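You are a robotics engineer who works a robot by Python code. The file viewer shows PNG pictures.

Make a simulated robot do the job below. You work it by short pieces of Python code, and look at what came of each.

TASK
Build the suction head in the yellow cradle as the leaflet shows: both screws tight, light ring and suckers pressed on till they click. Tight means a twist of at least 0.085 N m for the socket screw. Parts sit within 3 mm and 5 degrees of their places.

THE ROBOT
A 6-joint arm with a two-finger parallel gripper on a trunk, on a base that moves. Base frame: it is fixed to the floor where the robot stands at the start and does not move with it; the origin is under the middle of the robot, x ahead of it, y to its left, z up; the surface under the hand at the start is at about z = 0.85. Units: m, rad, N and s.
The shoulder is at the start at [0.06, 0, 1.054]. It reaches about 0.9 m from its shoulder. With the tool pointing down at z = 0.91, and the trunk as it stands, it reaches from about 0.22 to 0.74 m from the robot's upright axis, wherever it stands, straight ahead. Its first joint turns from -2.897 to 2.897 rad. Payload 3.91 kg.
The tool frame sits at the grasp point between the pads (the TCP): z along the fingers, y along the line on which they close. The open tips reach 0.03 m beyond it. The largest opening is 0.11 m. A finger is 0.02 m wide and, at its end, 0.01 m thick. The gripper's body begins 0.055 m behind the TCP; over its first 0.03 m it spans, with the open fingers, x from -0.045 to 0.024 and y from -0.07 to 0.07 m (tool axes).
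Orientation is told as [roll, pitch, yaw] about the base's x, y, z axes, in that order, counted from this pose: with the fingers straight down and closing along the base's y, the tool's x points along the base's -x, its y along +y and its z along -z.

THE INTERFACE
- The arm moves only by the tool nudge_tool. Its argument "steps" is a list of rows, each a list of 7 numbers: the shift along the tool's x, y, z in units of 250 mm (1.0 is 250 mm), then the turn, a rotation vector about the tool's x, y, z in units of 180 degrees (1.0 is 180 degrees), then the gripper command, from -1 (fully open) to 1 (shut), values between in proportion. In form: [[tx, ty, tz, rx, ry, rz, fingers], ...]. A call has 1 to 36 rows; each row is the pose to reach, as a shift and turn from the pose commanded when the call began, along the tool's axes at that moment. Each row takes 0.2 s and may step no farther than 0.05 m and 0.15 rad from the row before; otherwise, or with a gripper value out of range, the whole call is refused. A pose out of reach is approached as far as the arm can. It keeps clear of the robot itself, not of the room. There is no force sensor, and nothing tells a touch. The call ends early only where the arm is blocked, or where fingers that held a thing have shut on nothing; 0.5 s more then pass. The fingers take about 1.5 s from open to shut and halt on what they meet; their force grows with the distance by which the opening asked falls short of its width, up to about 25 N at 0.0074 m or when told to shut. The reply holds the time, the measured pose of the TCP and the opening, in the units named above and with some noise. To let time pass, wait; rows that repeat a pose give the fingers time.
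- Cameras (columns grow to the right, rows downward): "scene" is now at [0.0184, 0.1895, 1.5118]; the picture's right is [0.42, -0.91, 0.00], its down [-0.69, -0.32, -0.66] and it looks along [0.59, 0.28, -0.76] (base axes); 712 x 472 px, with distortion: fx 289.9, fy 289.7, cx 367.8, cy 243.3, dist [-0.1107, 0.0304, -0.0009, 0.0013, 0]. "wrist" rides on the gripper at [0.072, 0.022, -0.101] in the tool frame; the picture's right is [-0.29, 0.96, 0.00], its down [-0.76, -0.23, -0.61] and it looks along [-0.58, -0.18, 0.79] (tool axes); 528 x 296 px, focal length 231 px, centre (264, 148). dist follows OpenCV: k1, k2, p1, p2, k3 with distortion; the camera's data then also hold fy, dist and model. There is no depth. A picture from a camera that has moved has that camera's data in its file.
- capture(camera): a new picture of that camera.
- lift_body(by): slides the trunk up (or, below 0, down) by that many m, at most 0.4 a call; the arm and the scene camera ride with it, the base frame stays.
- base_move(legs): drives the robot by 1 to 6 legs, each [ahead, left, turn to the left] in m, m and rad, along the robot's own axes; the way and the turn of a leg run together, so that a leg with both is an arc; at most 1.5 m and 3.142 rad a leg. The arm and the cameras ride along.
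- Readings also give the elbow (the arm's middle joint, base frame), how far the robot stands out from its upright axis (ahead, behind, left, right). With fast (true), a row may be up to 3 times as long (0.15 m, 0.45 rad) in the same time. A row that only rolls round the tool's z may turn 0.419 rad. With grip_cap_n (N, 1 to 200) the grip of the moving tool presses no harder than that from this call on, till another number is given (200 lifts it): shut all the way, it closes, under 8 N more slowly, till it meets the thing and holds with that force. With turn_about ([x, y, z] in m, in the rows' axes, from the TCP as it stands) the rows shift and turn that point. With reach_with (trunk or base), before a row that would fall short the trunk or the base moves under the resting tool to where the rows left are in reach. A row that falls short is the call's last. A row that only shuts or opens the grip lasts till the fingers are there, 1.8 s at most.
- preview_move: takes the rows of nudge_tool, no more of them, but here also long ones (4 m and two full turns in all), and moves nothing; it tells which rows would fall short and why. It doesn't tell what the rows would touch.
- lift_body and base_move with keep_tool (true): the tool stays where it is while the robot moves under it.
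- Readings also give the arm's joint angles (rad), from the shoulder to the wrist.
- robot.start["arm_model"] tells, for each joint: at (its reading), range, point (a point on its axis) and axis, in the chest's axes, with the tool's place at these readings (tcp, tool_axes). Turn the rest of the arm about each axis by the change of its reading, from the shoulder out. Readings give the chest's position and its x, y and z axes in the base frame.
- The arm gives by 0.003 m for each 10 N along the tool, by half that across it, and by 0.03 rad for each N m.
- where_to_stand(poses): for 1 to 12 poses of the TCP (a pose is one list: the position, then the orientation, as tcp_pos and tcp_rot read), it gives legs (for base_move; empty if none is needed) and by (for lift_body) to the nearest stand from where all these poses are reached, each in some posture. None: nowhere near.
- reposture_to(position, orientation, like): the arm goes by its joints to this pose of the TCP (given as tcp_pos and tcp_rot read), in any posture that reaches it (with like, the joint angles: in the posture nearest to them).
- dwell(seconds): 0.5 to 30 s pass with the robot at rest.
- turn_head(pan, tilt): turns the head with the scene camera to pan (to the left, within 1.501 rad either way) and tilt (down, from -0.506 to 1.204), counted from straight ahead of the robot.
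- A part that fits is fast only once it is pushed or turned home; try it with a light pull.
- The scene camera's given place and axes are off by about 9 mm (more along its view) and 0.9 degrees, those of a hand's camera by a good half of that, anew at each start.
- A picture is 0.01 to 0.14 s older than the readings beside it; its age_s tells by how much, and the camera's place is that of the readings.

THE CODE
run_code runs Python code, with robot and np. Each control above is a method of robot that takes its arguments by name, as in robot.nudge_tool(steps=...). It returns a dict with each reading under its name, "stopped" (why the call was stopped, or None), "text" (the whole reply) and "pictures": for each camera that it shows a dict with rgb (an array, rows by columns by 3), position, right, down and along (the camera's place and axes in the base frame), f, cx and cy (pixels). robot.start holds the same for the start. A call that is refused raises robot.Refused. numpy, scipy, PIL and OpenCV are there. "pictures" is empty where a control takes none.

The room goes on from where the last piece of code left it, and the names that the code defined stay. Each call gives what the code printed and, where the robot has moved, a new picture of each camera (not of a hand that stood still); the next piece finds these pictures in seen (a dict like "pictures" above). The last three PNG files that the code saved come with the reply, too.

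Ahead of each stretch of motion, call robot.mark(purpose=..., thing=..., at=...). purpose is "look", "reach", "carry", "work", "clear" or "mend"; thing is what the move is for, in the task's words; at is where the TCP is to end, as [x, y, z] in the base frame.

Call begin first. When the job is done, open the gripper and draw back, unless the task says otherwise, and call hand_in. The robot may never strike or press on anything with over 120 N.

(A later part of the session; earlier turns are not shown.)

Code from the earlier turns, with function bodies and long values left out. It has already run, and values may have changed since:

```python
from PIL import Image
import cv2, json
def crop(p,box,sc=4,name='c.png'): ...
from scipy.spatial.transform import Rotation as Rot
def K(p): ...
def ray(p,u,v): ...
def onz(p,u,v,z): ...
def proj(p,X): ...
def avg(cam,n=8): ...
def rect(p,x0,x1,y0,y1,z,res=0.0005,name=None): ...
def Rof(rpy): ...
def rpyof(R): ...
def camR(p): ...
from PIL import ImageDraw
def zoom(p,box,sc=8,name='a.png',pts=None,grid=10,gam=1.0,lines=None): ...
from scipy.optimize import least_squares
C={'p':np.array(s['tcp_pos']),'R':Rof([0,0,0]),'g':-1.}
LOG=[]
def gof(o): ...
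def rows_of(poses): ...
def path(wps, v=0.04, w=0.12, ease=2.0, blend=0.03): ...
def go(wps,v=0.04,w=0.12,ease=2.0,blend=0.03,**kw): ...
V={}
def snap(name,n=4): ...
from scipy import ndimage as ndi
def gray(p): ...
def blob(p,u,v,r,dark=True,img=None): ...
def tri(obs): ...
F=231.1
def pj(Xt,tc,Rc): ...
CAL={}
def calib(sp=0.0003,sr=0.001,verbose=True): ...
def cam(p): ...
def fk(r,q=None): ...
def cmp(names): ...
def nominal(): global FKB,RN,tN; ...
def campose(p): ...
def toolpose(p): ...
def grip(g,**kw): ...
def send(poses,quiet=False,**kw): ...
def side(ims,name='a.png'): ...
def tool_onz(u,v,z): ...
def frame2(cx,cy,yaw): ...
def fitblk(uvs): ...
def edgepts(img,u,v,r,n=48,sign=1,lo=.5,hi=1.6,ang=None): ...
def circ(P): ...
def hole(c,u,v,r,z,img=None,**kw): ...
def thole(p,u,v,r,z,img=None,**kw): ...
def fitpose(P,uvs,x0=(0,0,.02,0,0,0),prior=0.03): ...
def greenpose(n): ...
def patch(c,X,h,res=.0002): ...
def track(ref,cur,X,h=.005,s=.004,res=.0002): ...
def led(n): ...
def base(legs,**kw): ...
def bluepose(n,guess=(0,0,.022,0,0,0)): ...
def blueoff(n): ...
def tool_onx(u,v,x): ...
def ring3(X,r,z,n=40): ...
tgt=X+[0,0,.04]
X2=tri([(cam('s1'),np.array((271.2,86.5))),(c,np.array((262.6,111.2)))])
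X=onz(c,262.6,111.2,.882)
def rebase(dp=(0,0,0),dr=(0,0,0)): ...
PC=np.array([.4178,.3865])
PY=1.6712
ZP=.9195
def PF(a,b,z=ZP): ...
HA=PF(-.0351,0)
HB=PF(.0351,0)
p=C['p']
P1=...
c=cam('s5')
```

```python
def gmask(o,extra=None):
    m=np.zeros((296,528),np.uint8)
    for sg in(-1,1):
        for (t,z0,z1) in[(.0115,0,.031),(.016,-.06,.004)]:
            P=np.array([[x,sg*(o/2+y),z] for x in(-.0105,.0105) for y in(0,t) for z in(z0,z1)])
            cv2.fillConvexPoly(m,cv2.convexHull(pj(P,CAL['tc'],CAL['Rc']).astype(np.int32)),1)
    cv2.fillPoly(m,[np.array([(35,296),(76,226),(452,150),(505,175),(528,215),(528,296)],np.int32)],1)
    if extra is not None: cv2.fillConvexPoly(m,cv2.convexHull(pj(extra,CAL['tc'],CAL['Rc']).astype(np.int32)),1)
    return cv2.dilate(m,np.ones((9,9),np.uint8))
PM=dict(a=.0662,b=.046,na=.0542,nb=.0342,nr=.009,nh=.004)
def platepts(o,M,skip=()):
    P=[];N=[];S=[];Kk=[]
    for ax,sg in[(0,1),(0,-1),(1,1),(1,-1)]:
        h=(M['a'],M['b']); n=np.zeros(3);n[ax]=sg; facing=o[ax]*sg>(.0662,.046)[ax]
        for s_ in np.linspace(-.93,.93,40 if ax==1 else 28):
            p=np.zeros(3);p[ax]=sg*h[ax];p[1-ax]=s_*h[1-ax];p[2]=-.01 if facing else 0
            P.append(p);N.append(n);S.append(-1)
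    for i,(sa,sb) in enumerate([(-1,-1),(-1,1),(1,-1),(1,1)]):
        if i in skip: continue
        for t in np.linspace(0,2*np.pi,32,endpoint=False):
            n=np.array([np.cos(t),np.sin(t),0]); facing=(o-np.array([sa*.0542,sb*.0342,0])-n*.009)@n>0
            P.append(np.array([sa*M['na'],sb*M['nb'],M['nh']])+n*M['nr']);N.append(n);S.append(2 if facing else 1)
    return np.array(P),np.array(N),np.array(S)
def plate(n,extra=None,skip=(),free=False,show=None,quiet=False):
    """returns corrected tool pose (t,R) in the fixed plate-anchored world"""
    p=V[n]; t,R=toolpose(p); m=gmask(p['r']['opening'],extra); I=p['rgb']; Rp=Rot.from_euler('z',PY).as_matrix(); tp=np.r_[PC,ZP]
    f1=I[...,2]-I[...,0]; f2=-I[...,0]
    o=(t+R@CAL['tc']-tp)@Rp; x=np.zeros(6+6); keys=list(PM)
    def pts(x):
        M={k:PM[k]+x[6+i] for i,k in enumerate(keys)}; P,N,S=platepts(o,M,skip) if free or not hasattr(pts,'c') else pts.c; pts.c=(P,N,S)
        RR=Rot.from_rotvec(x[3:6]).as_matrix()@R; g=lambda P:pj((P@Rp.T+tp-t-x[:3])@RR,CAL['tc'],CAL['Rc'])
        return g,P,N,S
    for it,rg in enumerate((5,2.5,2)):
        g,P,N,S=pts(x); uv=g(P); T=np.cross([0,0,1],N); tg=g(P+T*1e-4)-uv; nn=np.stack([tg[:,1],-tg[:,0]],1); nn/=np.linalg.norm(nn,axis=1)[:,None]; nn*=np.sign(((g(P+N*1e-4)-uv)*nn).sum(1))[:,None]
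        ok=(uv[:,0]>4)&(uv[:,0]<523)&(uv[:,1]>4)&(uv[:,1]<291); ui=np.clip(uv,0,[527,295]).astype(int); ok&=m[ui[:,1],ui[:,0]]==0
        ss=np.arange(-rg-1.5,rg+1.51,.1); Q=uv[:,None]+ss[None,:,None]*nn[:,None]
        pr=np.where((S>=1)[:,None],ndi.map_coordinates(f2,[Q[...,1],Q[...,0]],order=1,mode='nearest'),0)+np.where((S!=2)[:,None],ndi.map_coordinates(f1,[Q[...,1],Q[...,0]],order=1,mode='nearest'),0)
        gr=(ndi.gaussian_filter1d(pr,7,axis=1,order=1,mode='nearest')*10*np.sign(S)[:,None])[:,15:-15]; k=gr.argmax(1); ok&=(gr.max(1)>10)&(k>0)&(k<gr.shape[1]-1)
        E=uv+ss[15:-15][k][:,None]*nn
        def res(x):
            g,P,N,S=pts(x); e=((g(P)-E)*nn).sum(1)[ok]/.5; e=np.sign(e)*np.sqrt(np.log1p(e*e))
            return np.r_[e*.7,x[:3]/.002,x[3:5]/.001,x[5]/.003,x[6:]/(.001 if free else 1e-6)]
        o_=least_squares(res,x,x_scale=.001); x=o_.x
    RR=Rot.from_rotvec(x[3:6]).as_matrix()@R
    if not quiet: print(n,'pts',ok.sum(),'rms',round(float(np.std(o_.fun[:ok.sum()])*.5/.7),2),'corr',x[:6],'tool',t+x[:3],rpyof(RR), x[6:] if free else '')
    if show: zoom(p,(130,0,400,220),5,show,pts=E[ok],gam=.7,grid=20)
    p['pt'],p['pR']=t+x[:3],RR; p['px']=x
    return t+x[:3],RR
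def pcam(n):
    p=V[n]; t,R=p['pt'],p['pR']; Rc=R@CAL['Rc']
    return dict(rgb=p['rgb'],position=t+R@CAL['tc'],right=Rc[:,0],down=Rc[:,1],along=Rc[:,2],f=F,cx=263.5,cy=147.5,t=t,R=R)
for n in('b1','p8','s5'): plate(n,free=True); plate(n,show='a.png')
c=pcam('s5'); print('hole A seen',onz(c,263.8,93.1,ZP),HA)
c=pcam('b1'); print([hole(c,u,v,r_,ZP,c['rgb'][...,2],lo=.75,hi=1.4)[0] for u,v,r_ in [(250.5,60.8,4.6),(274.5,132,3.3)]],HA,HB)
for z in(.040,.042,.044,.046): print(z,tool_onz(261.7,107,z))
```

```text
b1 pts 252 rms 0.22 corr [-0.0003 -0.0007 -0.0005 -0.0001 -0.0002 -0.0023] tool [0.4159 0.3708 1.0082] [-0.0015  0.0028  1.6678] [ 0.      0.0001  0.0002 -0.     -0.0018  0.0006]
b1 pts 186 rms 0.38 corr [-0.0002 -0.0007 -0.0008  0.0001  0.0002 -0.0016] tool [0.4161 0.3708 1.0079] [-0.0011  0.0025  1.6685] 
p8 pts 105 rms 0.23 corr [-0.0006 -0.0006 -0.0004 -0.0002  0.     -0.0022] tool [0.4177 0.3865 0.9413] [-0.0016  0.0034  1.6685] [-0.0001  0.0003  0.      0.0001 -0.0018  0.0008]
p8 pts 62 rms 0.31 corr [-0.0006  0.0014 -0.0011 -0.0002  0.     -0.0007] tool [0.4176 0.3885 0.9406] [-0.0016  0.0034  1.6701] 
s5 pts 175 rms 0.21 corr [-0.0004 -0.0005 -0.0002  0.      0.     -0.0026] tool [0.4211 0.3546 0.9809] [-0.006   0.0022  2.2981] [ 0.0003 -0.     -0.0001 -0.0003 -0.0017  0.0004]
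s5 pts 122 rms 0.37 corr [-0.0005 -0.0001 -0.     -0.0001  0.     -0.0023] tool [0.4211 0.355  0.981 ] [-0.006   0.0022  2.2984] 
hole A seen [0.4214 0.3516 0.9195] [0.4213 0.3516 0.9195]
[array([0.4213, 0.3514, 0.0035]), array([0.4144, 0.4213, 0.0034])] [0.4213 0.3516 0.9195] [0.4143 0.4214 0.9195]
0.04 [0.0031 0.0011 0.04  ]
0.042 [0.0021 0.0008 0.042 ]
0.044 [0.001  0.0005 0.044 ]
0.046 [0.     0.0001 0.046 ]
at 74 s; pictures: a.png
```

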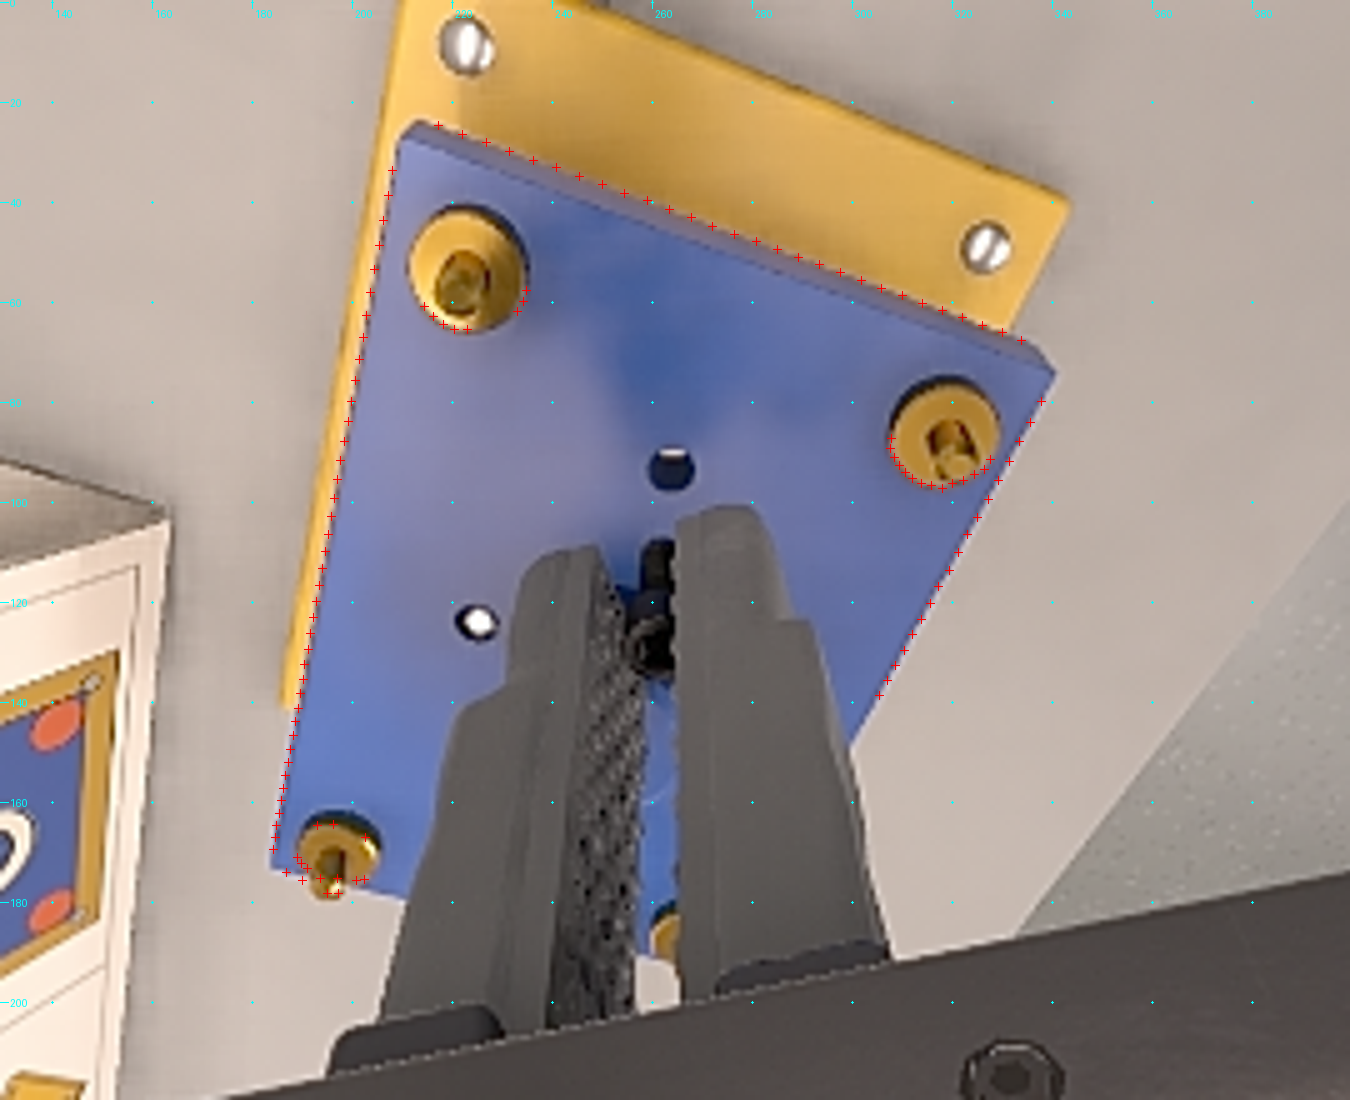

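```python
PM.update(nr=.0072,nh=.0045,nb=.0341); PY=1.6730; HA=PF(-.035,0);HB=PF(.035,0)
def sync(n,tilt=0.5,**kw):
    t,R=plate(n,**kw); dr=Rot.from_matrix(R@C['R'].T).as_rotvec(); dr[2]=0; print('  err',t-C['p'],Rot.from_matrix(R@C['R'].T).as_rotvec()); rebase(t-C['p'],dr*tilt); return t,R
sync('s5')
TIP=np.array([-.0008,0,.0425])
R=Rof([0,0,2.3]); tg=HA+[0,0,.0025]-R@TIP
r=go([(tg+[0,0,.006],2.3,None),(tg,None,None)],v=0.005,ease=2,blend=.002); snap('s6')
t,Rm=plate('s6'); print('tip-hole',t+Rm@TIP-HA)
zoom(V['s6'],(225,75,305,145),12,'b.png',gam=.5)
```

```text
s5 pts 176 rms 0.27 corr [-0.0004 -0.0003 -0.0001  0.0002  0.     -0.0013] tool [0.4212 0.3547 0.9809] [-0.0062  0.002   2.2994] 
  err [-0.0001  0.0032 -0.0041] [ 0.0026 -0.006  -0.0006]
t 75.3 cmd [0.4219 0.3511 0.9645] [0.  0.  2.3] meas [0.4226, 0.348, 0.9649] [-0.006, 0.002, 2.301] open 0.0083 stopped None
s6 pts 178 rms 0.29 corr [-0.0008  0.0002 -0.0006  0.0001  0.     -0.0006] tool [0.4214 0.3494 0.9641] [-0.006   0.0018  2.3001] 
tip-hole [-0.0003 -0.0016  0.0021]
at 75 s; pictures: scene, wrist, b.png
```

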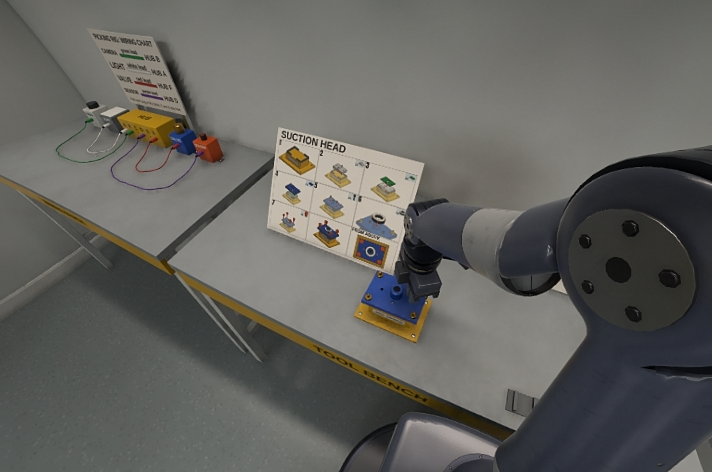

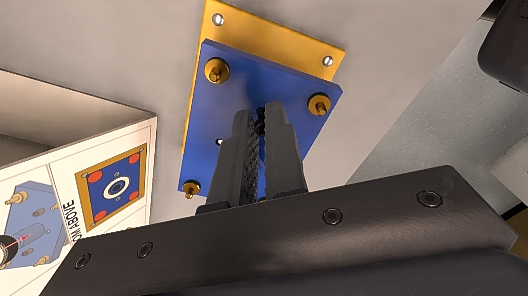

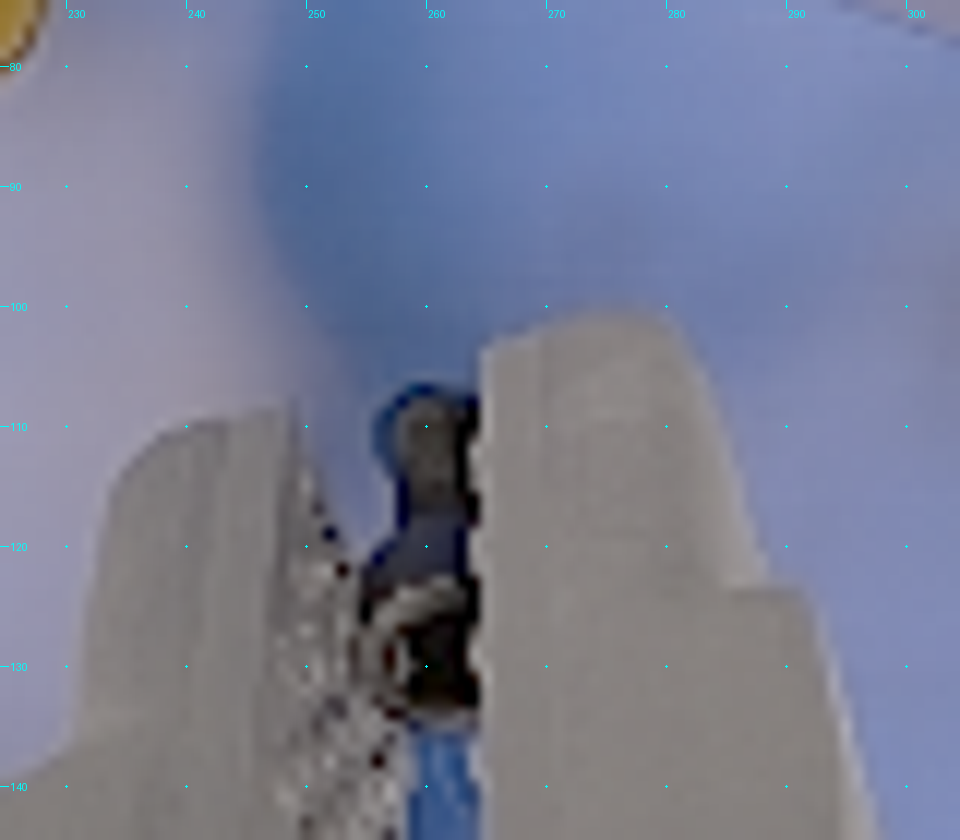

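```python
p=C['p']+[.0002,.0012,0]
r=send([(p+[0,0,dz],R,1) for dz in(-.0003,-.0008,-.0018,-.003,-.004)]); snap('s7')
t,Rm=plate('s7'); print('tip-hole',t+Rm@TIP-HA)
zoom(V['s7'],(225,75,305,145),12,'b.png',gam=.5)
```

```text
t 76.4 cmd [0.4221 0.3523 0.9605] [0.  0.  2.3] meas [0.4226, 0.3517, 0.9621] [-0.006, 0.002, 2.301] open 0.0083 stopped None
s7 pts 173 rms 0.29 corr [-0.0004 -0.0003 -0.0003  0.0002  0.      0.    ] tool [0.422  0.3511 0.9613] [-0.0062  0.0021  2.3009] 
tip-hole [ 0.0003  0.0002 -0.0007]
at 76 s; pictures: scene, wrist, b.png
```

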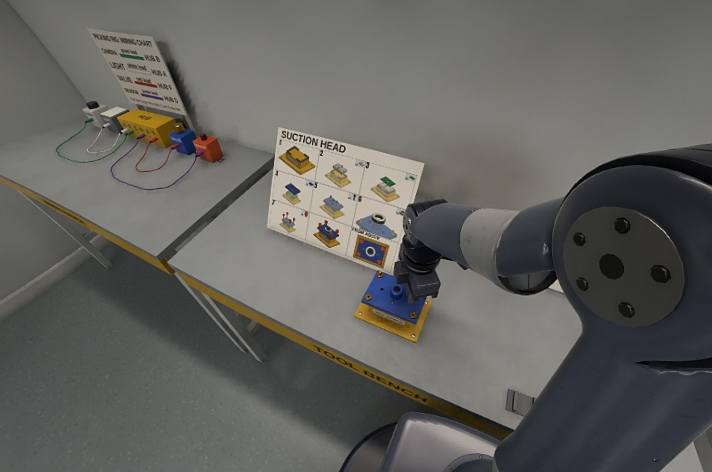

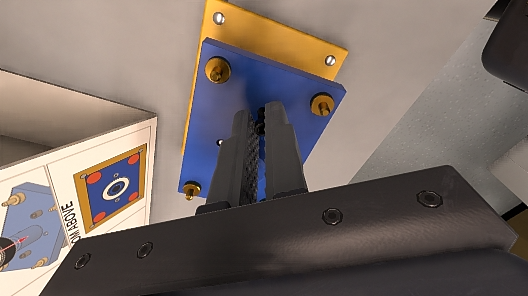

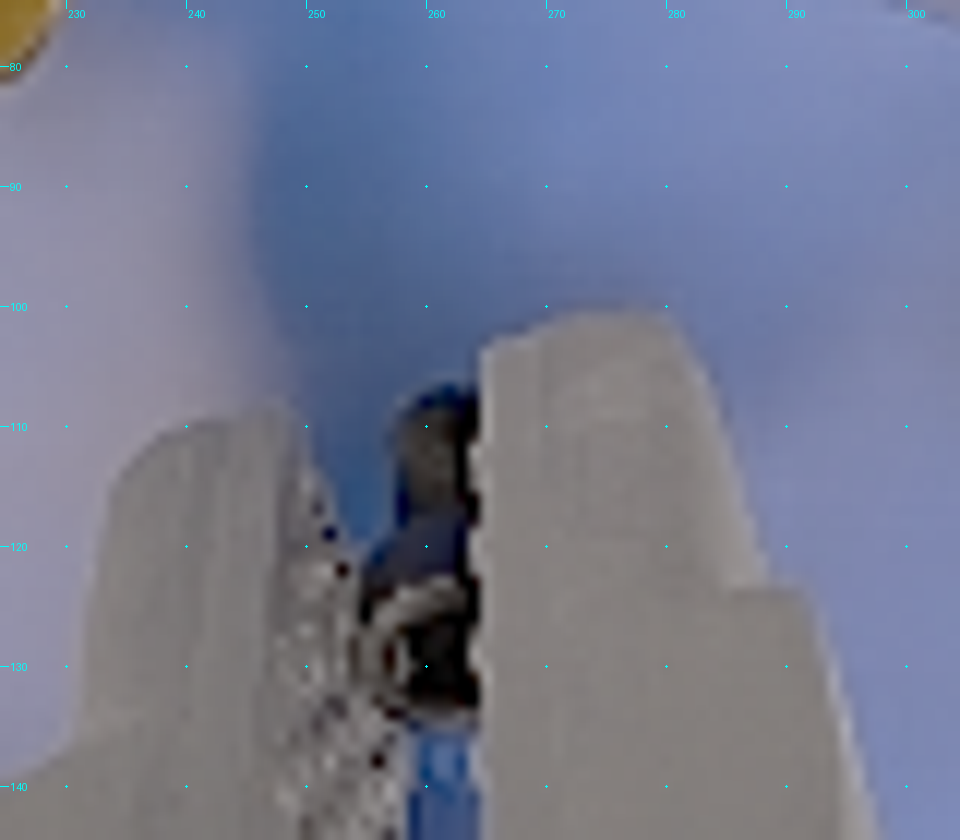

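```python
p=C['p']+[-.0002,-.0001,0]
r=send([(p+[0,0,dz],R,1) for dz in(-.001,-.0025,-.0045,-.0065,-.0085)]); snap('s8')
t,Rm=plate('s8'); print('tip-hole',t+Rm@TIP-HA)
zoom(V['s8'],(225,75,305,145),12,'b.png',gam=.5)
```

```text
t 77.8 cmd [0.4219 0.3522 0.952 ] [0.  0.  2.3] meas [0.4219, 0.3495, 0.9521] [-0.006, 0.002, 2.301] open 0.0083 stopped None
s8 pts 165 rms 0.29 corr [ 0.0003  0.0006  0.0002  0.0001  0.     -0.0001] tool [0.4221 0.3505 0.9522] [-0.0063  0.0024  2.3007] 
tip-hole [ 0.0005 -0.0004 -0.0098]
at 78 s; pictures: scene, wrist, b.png
```

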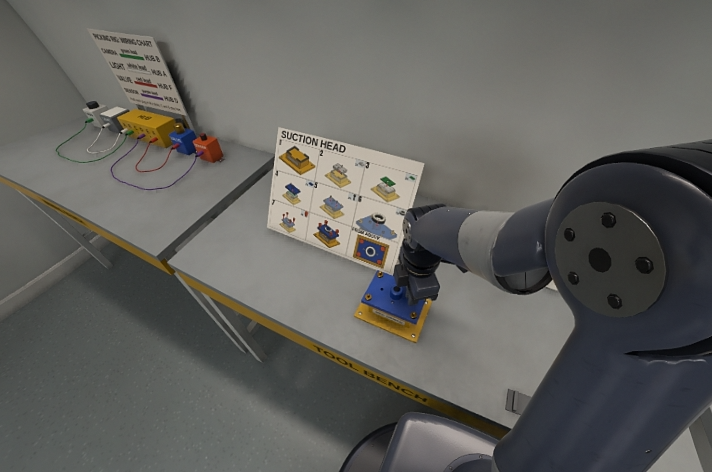

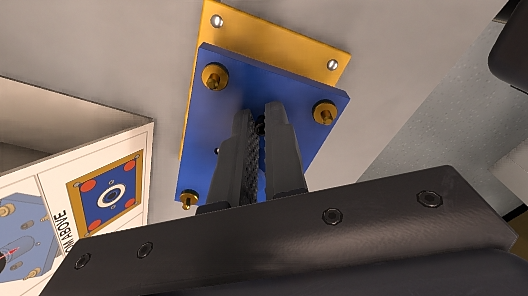

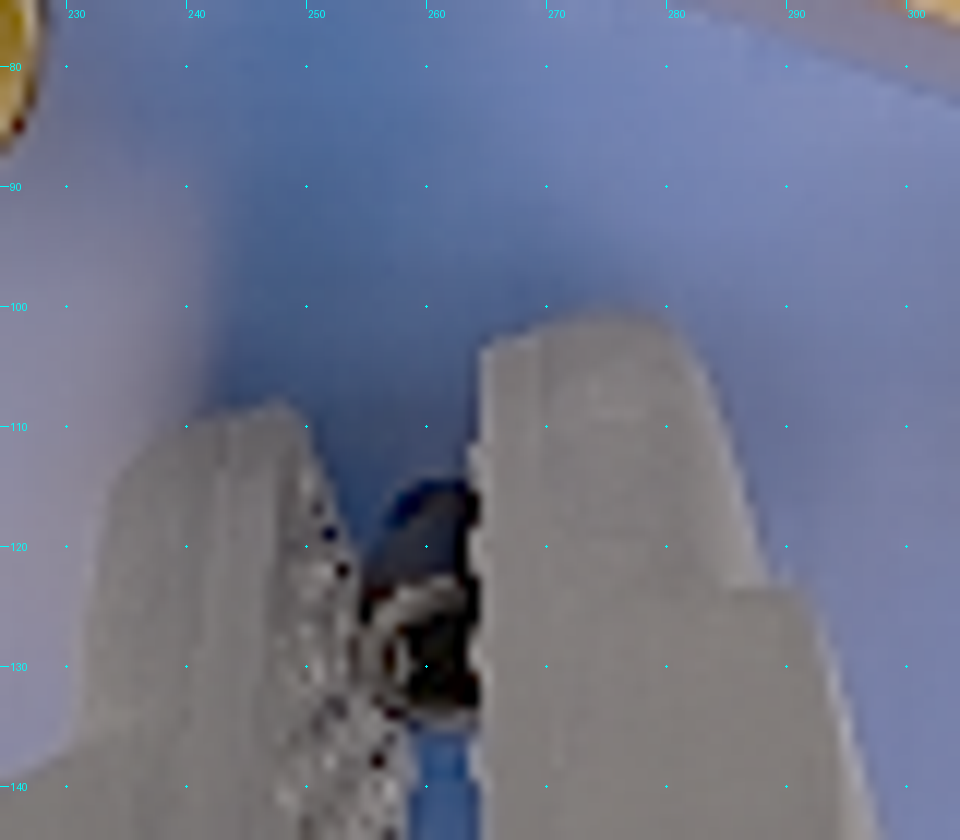

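```python
robot.mark(purpose='work',thing='first socket screw: turn it tight',at=[float(HA[0]),float(HA[1]),0.951])
p=C['p']+[-.0005,.0008,-.0003]
r=send([(p,R,gof(.018))]*2); snap('s9',8)
t,Rm=plate('s9'); print('axis-hole',t+Rm@[0,0,.03]-HA)
c=pcam('s9')
zoom(c,(240,105,285,145),22,'b.png',gam=.5,pts=proj(c,[HA+[0,0,h] for h in(0,.006,.008,.010,.012)]),grid=5)
```

```text
t 78.6 cmd [0.4214 0.353  0.9517] [0.  0.  2.3] meas [0.424, 0.3514, 0.9519] [0.002, 0.001, 2.301] open 0.0186 stopped None
s9 pts 154 rms 0.28 corr [-0.0011 -0.0005 -0.0003  0.0001 -0.0001  0.0007] tool [0.4226 0.3516 0.9514] [0.0031 0.0006 2.3002] 
axis-hole [ 0.0012 -0.0001  0.0019]
at 79 s; pictures: scene, wrist, b.png
```

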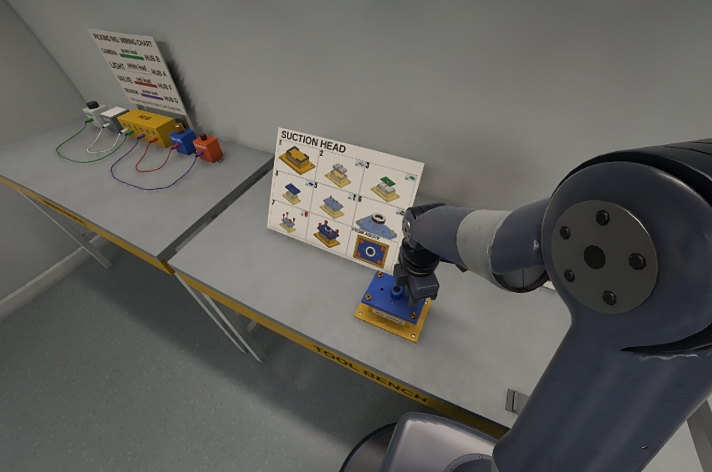

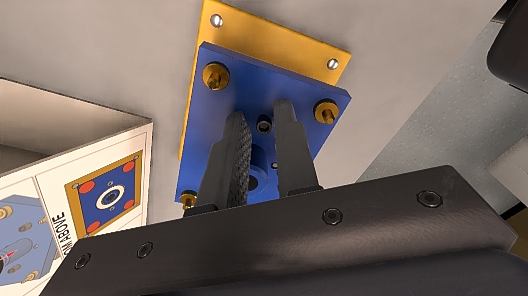

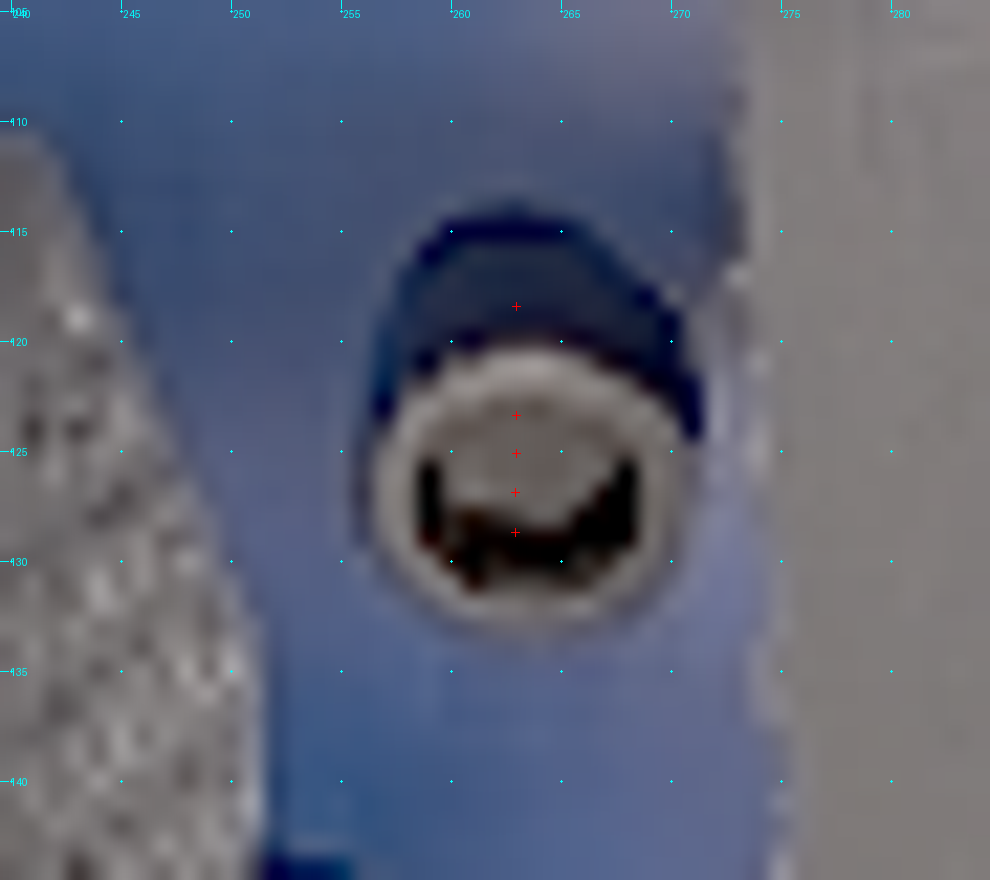

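```python
def rollrows(p,y0,y1,g,step=0.35):
    n=int(np.ceil(abs(y1-y0)/step))+1; sp=np.ones(n); sp[0]=sp[-1]=.5; ys=y0+(y1-y0)*np.cumsum(sp)/sp.sum()
    return [(np.array(p),Rof([0,0,y]),g) for y in ys]
p=C['p']+[-.0009,0,.001]
print(robot.preview_move(steps=rows_of(rollrows(p,2.3,-2.11,1)))['text'])
r=send([(p,R,gof(.018)),(p,R,1)]); snap('s10')
t,Rm=plate('s10'); print('axis-hole',t+Rm@[0,0,.03]-HA)
```

```text
would fall short: row 10, 11, 12, 13, 14 (row 10: joint 6 at its end (1 is at the shoulder); short by 0.002 m and 1.536 rad; another posture of the arm reaches the last pose; with reach_with the robot looks for a place from which the rows are in reach)
t 79.3 cmd [0.4205 0.353  0.9527] [0.  0.  2.3] meas [0.4208, 0.3518, 0.952] [-0.004, 0.003, 2.301] open 0.0086 stopped None
s10 pts 166 rms 0.31 corr [-0.0006 -0.0003 -0.0003  0.0001 -0.      0.0007] tool [0.4211 0.3515 0.952 ] [-0.0045  0.0033  2.3008] 
axis-hole [-0.0001 -0.0002  0.0025]
at 79 s; pictures: scene, wrist
```

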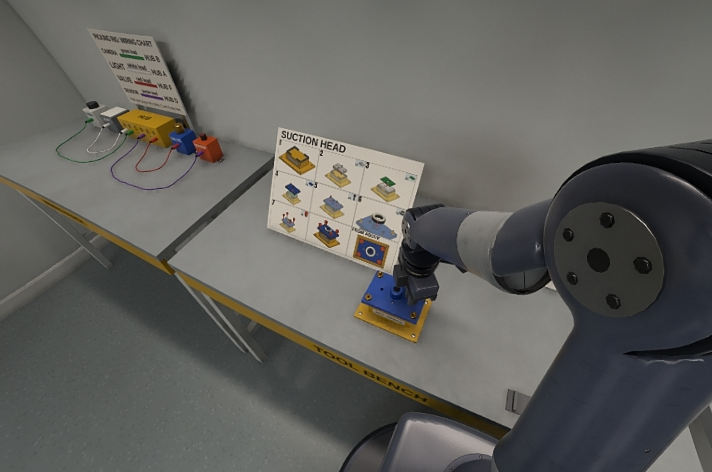

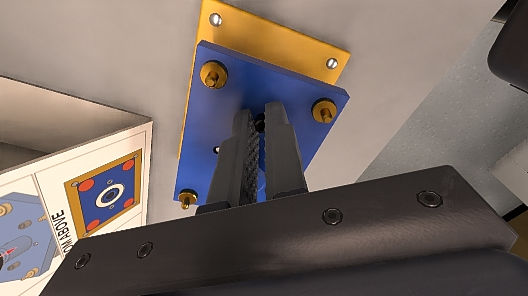

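```python
print(r['text'])
def rows_of(poses):
    out=[];prev=np.zeros(3)
    for p,R,g in poses:
        rv=Rot.from_matrix(C['R'].T@R).as_rotvec(); a=np.linalg.norm(rv)
        if a>1e-6: rv=min([rv/a*(a+2*np.pi*k) for k in(-1,0,1)],key=lambda v:np.linalg.norm(v-prev))
        prev=rv
        out.append(list(C['R'].T@(np.array(p)-C['p'])/.25)+list(rv/np.pi)+[float(g)])
    return [[float(round(x,9)) for x in r] for r in out]
print(robot.preview_move(steps=rows_of(rollrows(p,2.3,-2.11,1)))['text'])
```

```text
t: 79.3
tcp_pos: [0.4208, 0.3518, 0.952]
tcp_rot: [-0.004, 0.003, 2.301]
opening: 0.0086
joint angles: [-0.681, 0.482, 0.0, 1.759, -0.003, 0.895, -1.518]
elbow: [0.246, 0.1775, 1.3886]
joints allow a turn about the tool's z of: [4.538, -1.396]
trunk travel left (down, up): [-0.494, 0.096]
robot x, y, heading: [0.0853, 0.071, 0.098]
stands out: [0.422, 0.296, 0.302, 0.296]
chest position: [0.0836, 0.0724, 1.0538]
chest axes: [[0.9952, 0.0984, -0.0004], [-0.0984, 0.9952, -0.001], [0.0003, 0.0011, 1.0]]
head pan, tilt: [0.433, 0.855]
every row is in reach
at 79 s; pictures: scene, wrist
```

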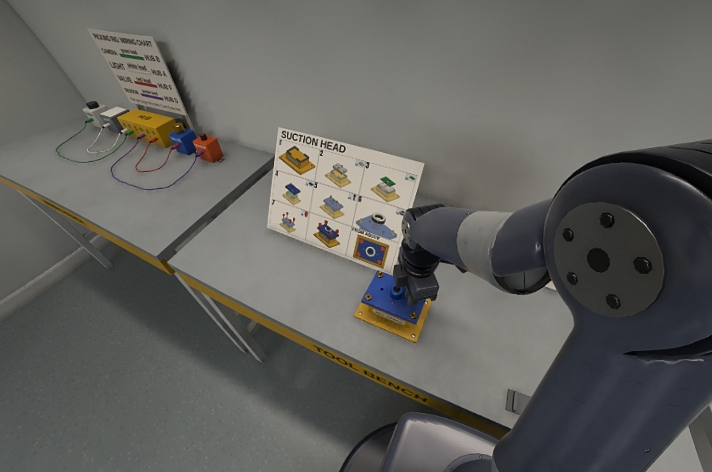

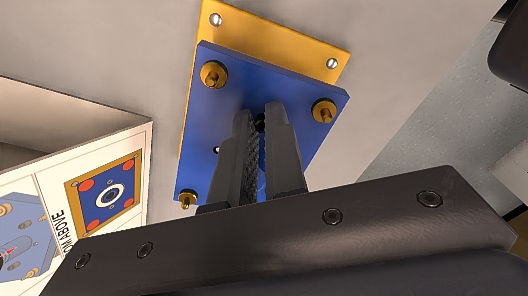

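```python
p=C['p']+[0,.0001,-.0015]
r=send([(p,R,1)]+rollrows(p,2.3,-2.11,1,0.3)); snap('s11')
t,Rm=plate('s11'); print('axis-hole',t+Rm@[0,0,.03]-HA)
r=grip(gof(.018)); snap('s12',8)
t,Rm=plate('s12',show='a.png'); print('axis-hole',t+Rm@[0,0,.03]-HA)
def headview(n,H,name=None,sc=18):
    c=pcam(n); u,v=proj(c,H+[0,0,.006])[0].astype(int)
    return zoom(c,(u-16,v-16,u+16,v+18),sc,name,gam=.5,pts=proj(c,[H+[0,0,h] for h in(0,.006,.008,.010)]),grid=5)
side([headview('s11',HA),headview('s12',HA)],'b.png')
```

```text
t 83.1 cmd [0.4205 0.3531 0.9512] [ 0.    0.   -2.11] meas [0.4211, 0.3514, 0.951] [0.004, -0.005, -2.109] open 0.0085 stopped None
s11 pts 135 rms 0.35 corr [ 0.0008  0.0003 -0.0006  0.0002 -0.0001  0.0041] tool [0.421  0.3524 0.9513] [ 0.0047 -0.0034 -2.1055] 
axis-hole [-0.0003  0.0005  0.0018]
t 83.6 cmd [0.4205 0.3531 0.9512] [ 0.    0.   -2.11] meas [0.4209, 0.3511, 0.9515] [0.004, -0.005, -2.109] open 0.0187 stopped None
s12 pts 151 rms 0.36 corr [ 0.0008  0.0002 -0.0006  0.0002 -0.0001  0.0029] tool [0.4208 0.352  0.9518] [ 0.0048 -0.0041 -2.1066] 
axis-hole [-0.0005  0.0002  0.0023]
at 84 s; pictures: scene, wrist, a.png, b.png
```

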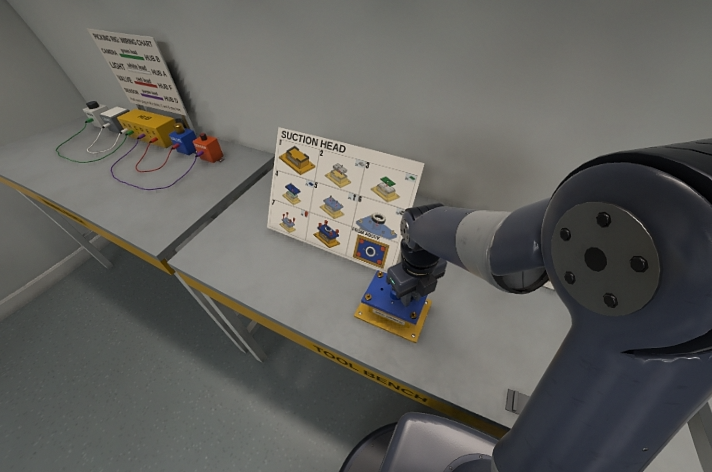

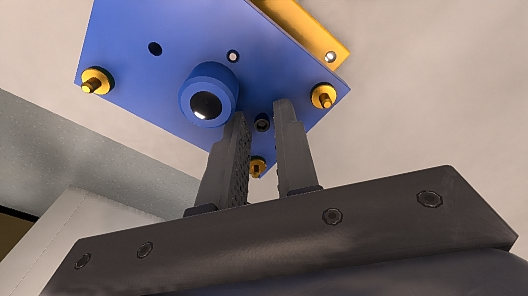

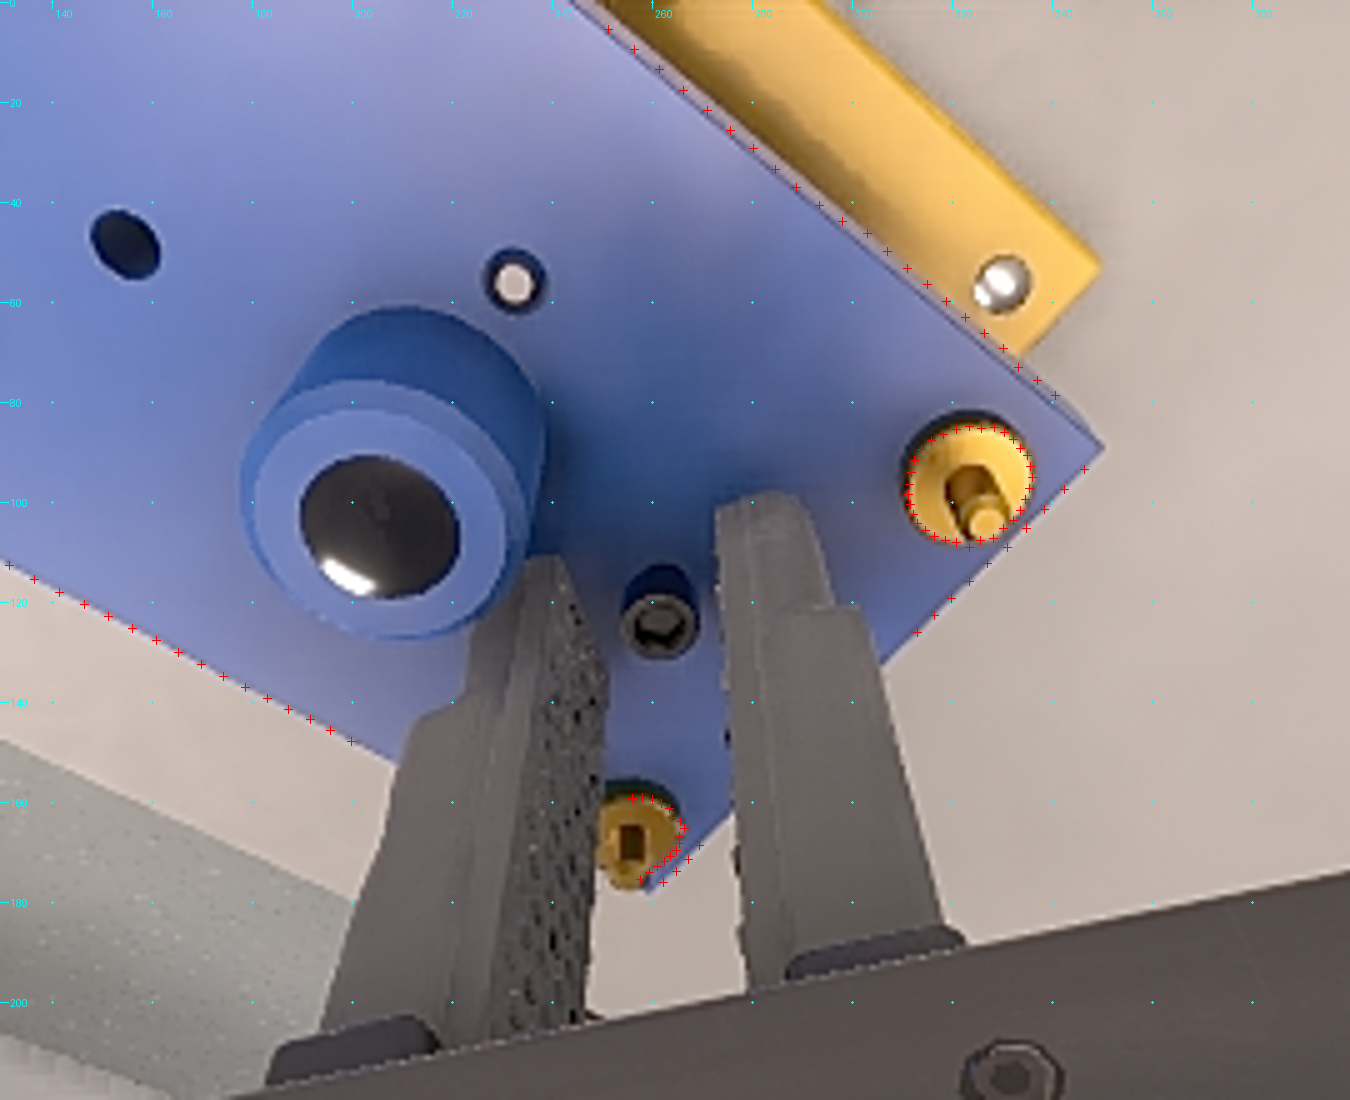

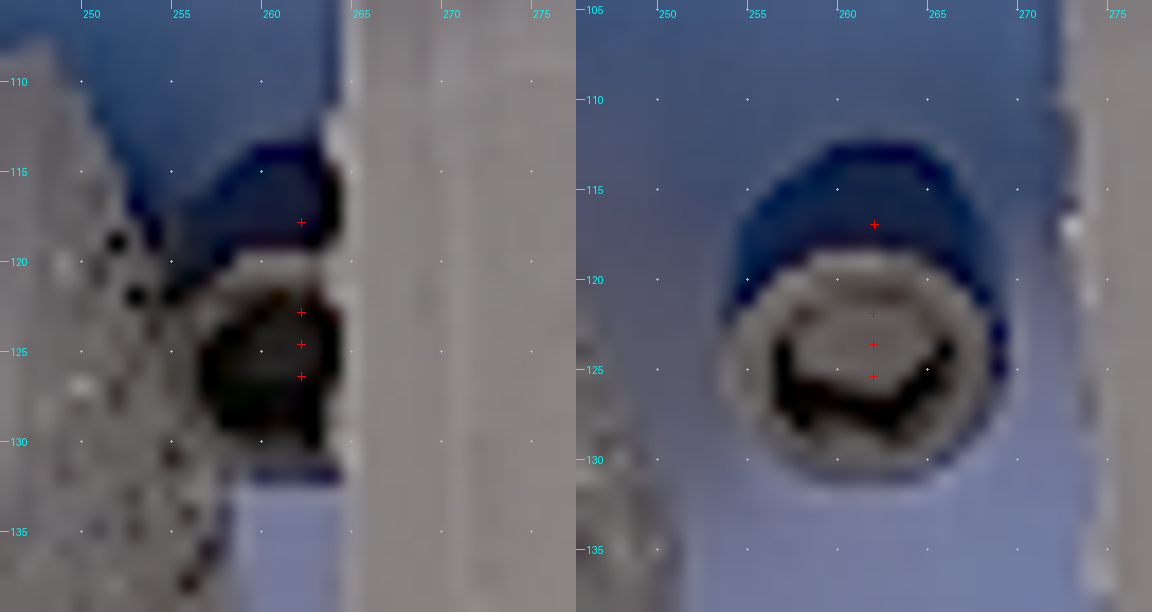

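```python
GO=gof(.018)
def windback(p,y0,y1):
    q=C['p']; up=np.array([0,0,1.]); top=np.r_[p[:2],p[2]+.026]
    rows=[(q+up*.007,Rof([0,0,y0+.07]),GO),(q+up*.019,Rof([0,0,y0+.21]),GO),(top,Rof([0,0,y0+.355]),GO)]
    n=int(np.ceil((y1-.39-y0-.355)/.41)); rows+=[(top,Rof([0,0,y]),GO) for y in np.linspace(y0+.355,y1-.39,n+1)[1:]]
    rows+=[(p+up*.018,Rof([0,0,y1-.245]),GO),(p+up*.008,Rof([0,0,y1-.11]),GO),(p+up*.002,Rof([0,0,y1-.03]),GO),(p,Rof([0,0,y1]),GO)]
    return send(rows)
def headfit(n,H):
    c=pcam(n); best=None; I=c['rgb']; f=(I[...,2]-I[...,0])/(I.sum(2)+30)
    a=np.linspace(0,2*np.pi,48,endpoint=False); U=np.stack([np.cos(a),np.sin(a),0*a],1)
    def sc(x):
        X=H+c['R'][:,1]*x[1]+[0,0,x[0]]; o=proj(c,X+U*.0053); i=proj(c,X+U*.0042)
        return -(ndi.map_coordinates(f,[o[:,1],o[:,0]],order=1)-ndi.map_coordinates(f,[i[:,1],i[:,0]],order=1)).mean()
    g=[(sc((h,y)),h,y) for h in np.arange(.004,.012,.0001) for y in np.arange(-.001,.0011,.0002)]
    return min(g)
def hexview(n,H,h,sc=1):
    c=pcam(n); _,h,y=headfit(n,H) if h is None else (0,h,0); X=H+c['R'][:,1]*y+[0,0,h]
    a=patch(c,X,.007,.00004)[::-1]; a=np.clip(a/np.percentile(a,98),0,1)**.7*255; im=Image.fromarray(a.astype(np.uint8)); ImageDraw.Draw(im).text((4,4),'%s h=%.1f'%(n,h*1e3),fill='white'); return im
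PG=C['p']+[0,0,.0012]; cnt=[0]
def stroke(H,y0=2.3,y1=-2.11,press=.0012,step=.33,back=True,name='A'):
    global PG
    cnt[0]+=1; n='%s%d'%(name,cnt[0])
    if back: windback(PG,rpyof(C['R'])[2],y0)
    snap(n+'a',6); t,Rm=plate(n+'a',quiet=True); e=t+Rm@[0,0,.03]-H; print(n,'before: axis-hole',e,'head',np.round(headfit(n+'a',H)[1:],4))
    p=C['p'].copy(); R=C['R']; rows=[]
    if np.linalg.norm(e[:2])>.0012: p[:2]-=e[:2]*.6; PG[:2]=p[:2]; rows.append((p.copy(),R,GO))
    rows+=[(p.copy(),R,1)]; p=p-[0,0,press]
    send(rows+[(p,Rof([0,0,y0-.06]),1)]+rollrows(p,y0-.06,y1,1,step)); snap(n+'b',6)
    t,Rm=plate(n+'b',quiet=True); print(' after: axis-hole',t+Rm@[0,0,.03]-H,'yaw',rpyof(Rm)[2],'q7',LOG[-1]['r']['joint angles'][6])
    grip(GO,quiet=True); snap(n+'c',6); t,Rm=plate(n+'c',quiet=True); print(' open: axis-hole',t+Rm@[0,0,.03]-H,'yaw',rpyof(Rm)[2],'q7',LOG[-1]['r']['joint angles'][6],'head',np.round(headfit(n+'c',H)[1:],4))
    return n
n=stroke(HA)
side([hexview(k,HA,None) for k in('s9','s12',n+'a',n+'c')],'a.png')
```

```text
t 87.2 cmd [0.4205 0.3531 0.9524] [0.  0.  2.3] meas [0.4219, 0.3514, 0.9516] [-0.001, 0.006, 2.3] open 0.0187 stopped None
A1 before: axis-hole [ 0.0002 -0.0005  0.0026] head [0.0093 0.0006]
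t 91.2 cmd [0.4205 0.3531 0.9512] [ 0.    0.   -2.11] meas [0.4234, 0.3524, 0.9507] [0.005, -0.001, -2.113] open 0.0088 stopped None
 after: axis-hole [0.     0.0011 0.002 ] yaw -2.1119530865312353 q7 2.897
 open: axis-hole [-0.0001  0.0006  0.0025] yaw -2.111486465951389 q7 2.896 head [ 0.008  -0.0008]
at 92 s; pictures: scene, wrist, a.png
```

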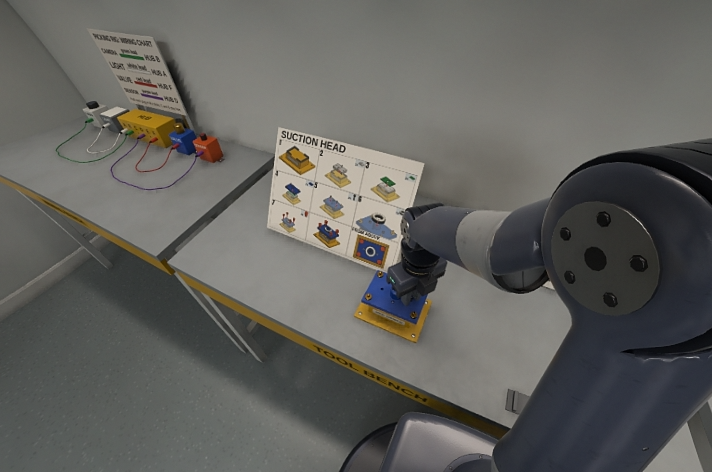

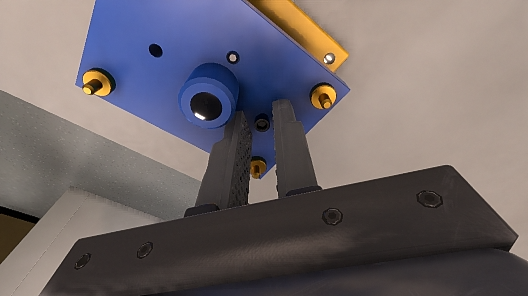

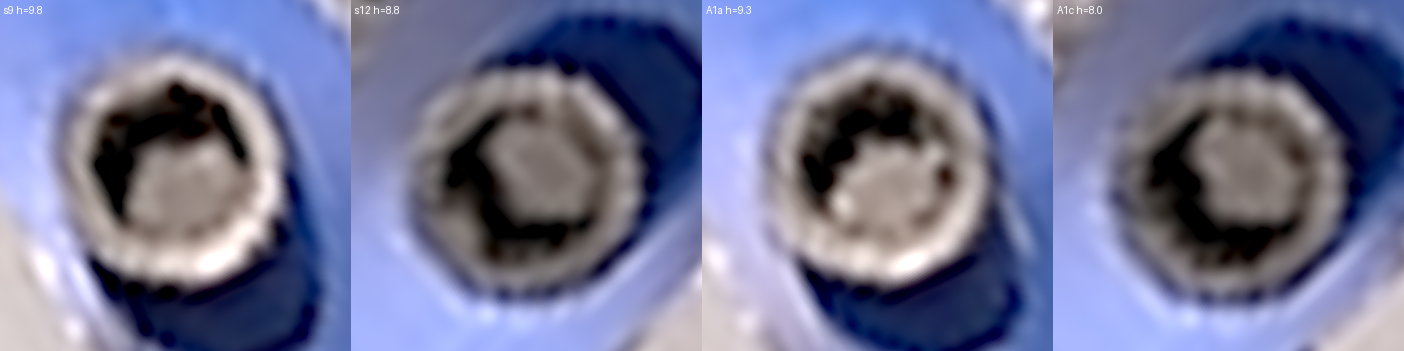

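```python
PG[2]-=.0004
ns=[stroke(HA) for i in range(2)]
side([hexview(n+k,HA,None) for n in ns for k in 'ac'],'a.png')
side([headview(n+'c',HA) for n in ns],'b.png')
```

```text
t 95.3 cmd [0.4205 0.3531 0.952 ] [0.  0.  2.3] meas [0.4212, 0.3508, 0.9513] [0.0, 0.008, 2.295] open 0.018 stopped None
A2 before: axis-hole [-0.0009  0.0002  0.0024] head [0.0087 0.0006]
t 99.4 cmd [0.4205 0.3531 0.9508] [ 0.    0.   -2.11] meas [0.4215, 0.3507, 0.9508] [0.005, -0.005, -2.113] open 0.0086 stopped None
 after: axis-hole [-0.0005  0.      0.002 ] yaw -2.1123823805778876 q7 2.897
 open: axis-hole [-0.0008 -0.0006  0.0013] yaw -2.112633454872979 q7 2.897 head [ 0.0072 -0.0008]
t 103.4 cmd [0.4205 0.3531 0.952 ] [0.  0.  2.3] meas [0.422, 0.3516, 0.9533] [0.001, 0.006, 2.301] open 0.0178 stopped None
A3 before: axis-hole [0.0004 0.0009 0.0028] head [0.0078 0.0004]
t 108.2 cmd [0.4205 0.3531 0.9508] [ 0.    0.   -2.11] meas [0.4203, 0.3518, 0.951] [0.003, -0.003, -2.112] open 0.009 stopped None
 after: axis-hole [-0.0006  0.0001  0.0015] yaw -2.1100336108922413 q7 2.896
 open: axis-hole [-0.0008 -0.0006  0.0022] yaw -2.111074452330975 q7 2.894 head [ 0.0067 -0.0006]
at 109 s; pictures: scene, wrist, a.png, b.png
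```

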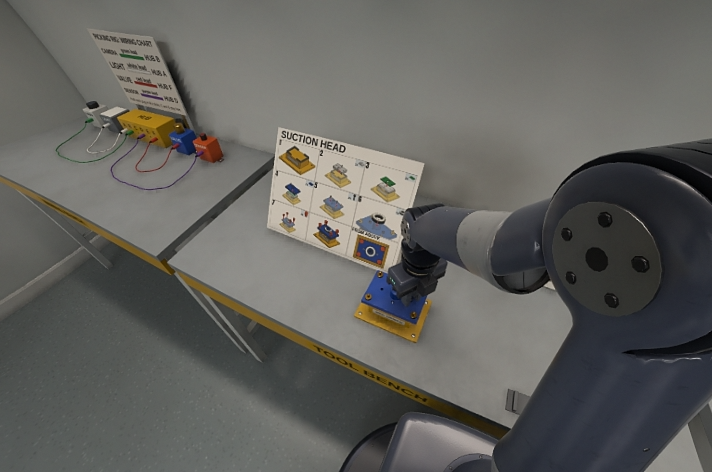

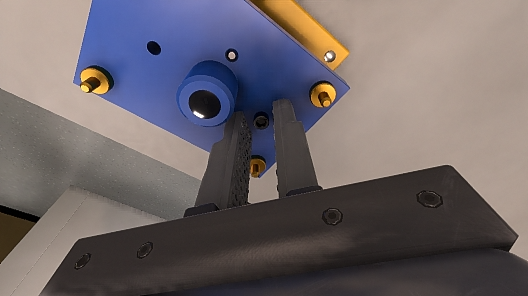

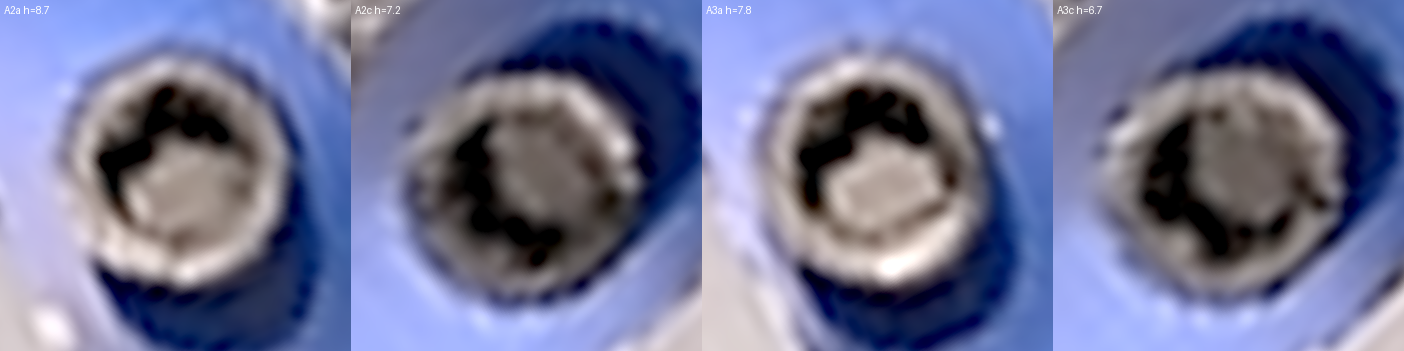

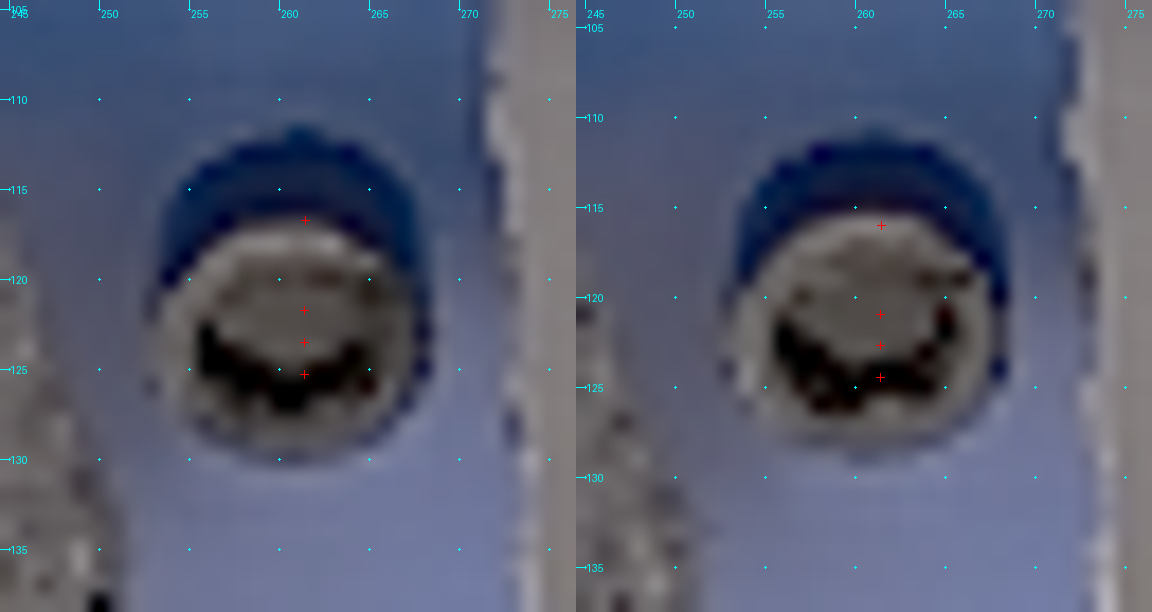

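```python
PG[2]-=.0007
ns=[stroke(HA,press=.0006)]
side([hexview(n+k,HA,None) for n in ['A3']+ns for k in 'ac'],'a.png')
side([headview(n+'c',HA) for n in ['A3']+ns],'b.png')
```

```text
t 112.3 cmd [0.4205 0.3531 0.9513] [0.  0.  2.3] meas [0.4226, 0.3492, 0.9509] [0.001, 0.001, 2.297] open 0.0179 stopped None
A4 before: axis-hole [ 0.0004 -0.0012  0.0016] head [0.0072 0.0006]
t 116.5 cmd [0.4203 0.3538 0.9507] [ 0.    0.   -2.11] meas [0.4206, 0.3512, 0.9518] [0.003, -0.005, -2.114] open 0.0089 stopped None
 after: axis-hole [-0.0006 -0.      0.0012] yaw -2.1043499922907927 q7 2.901
 open: axis-hole [-0.0008 -0.0002  0.0017] yaw -2.1067211698542616 q7 2.904 head [ 0.0063 -0.0006]
at 117 s; pictures: scene, wrist, a.png, b.png
```

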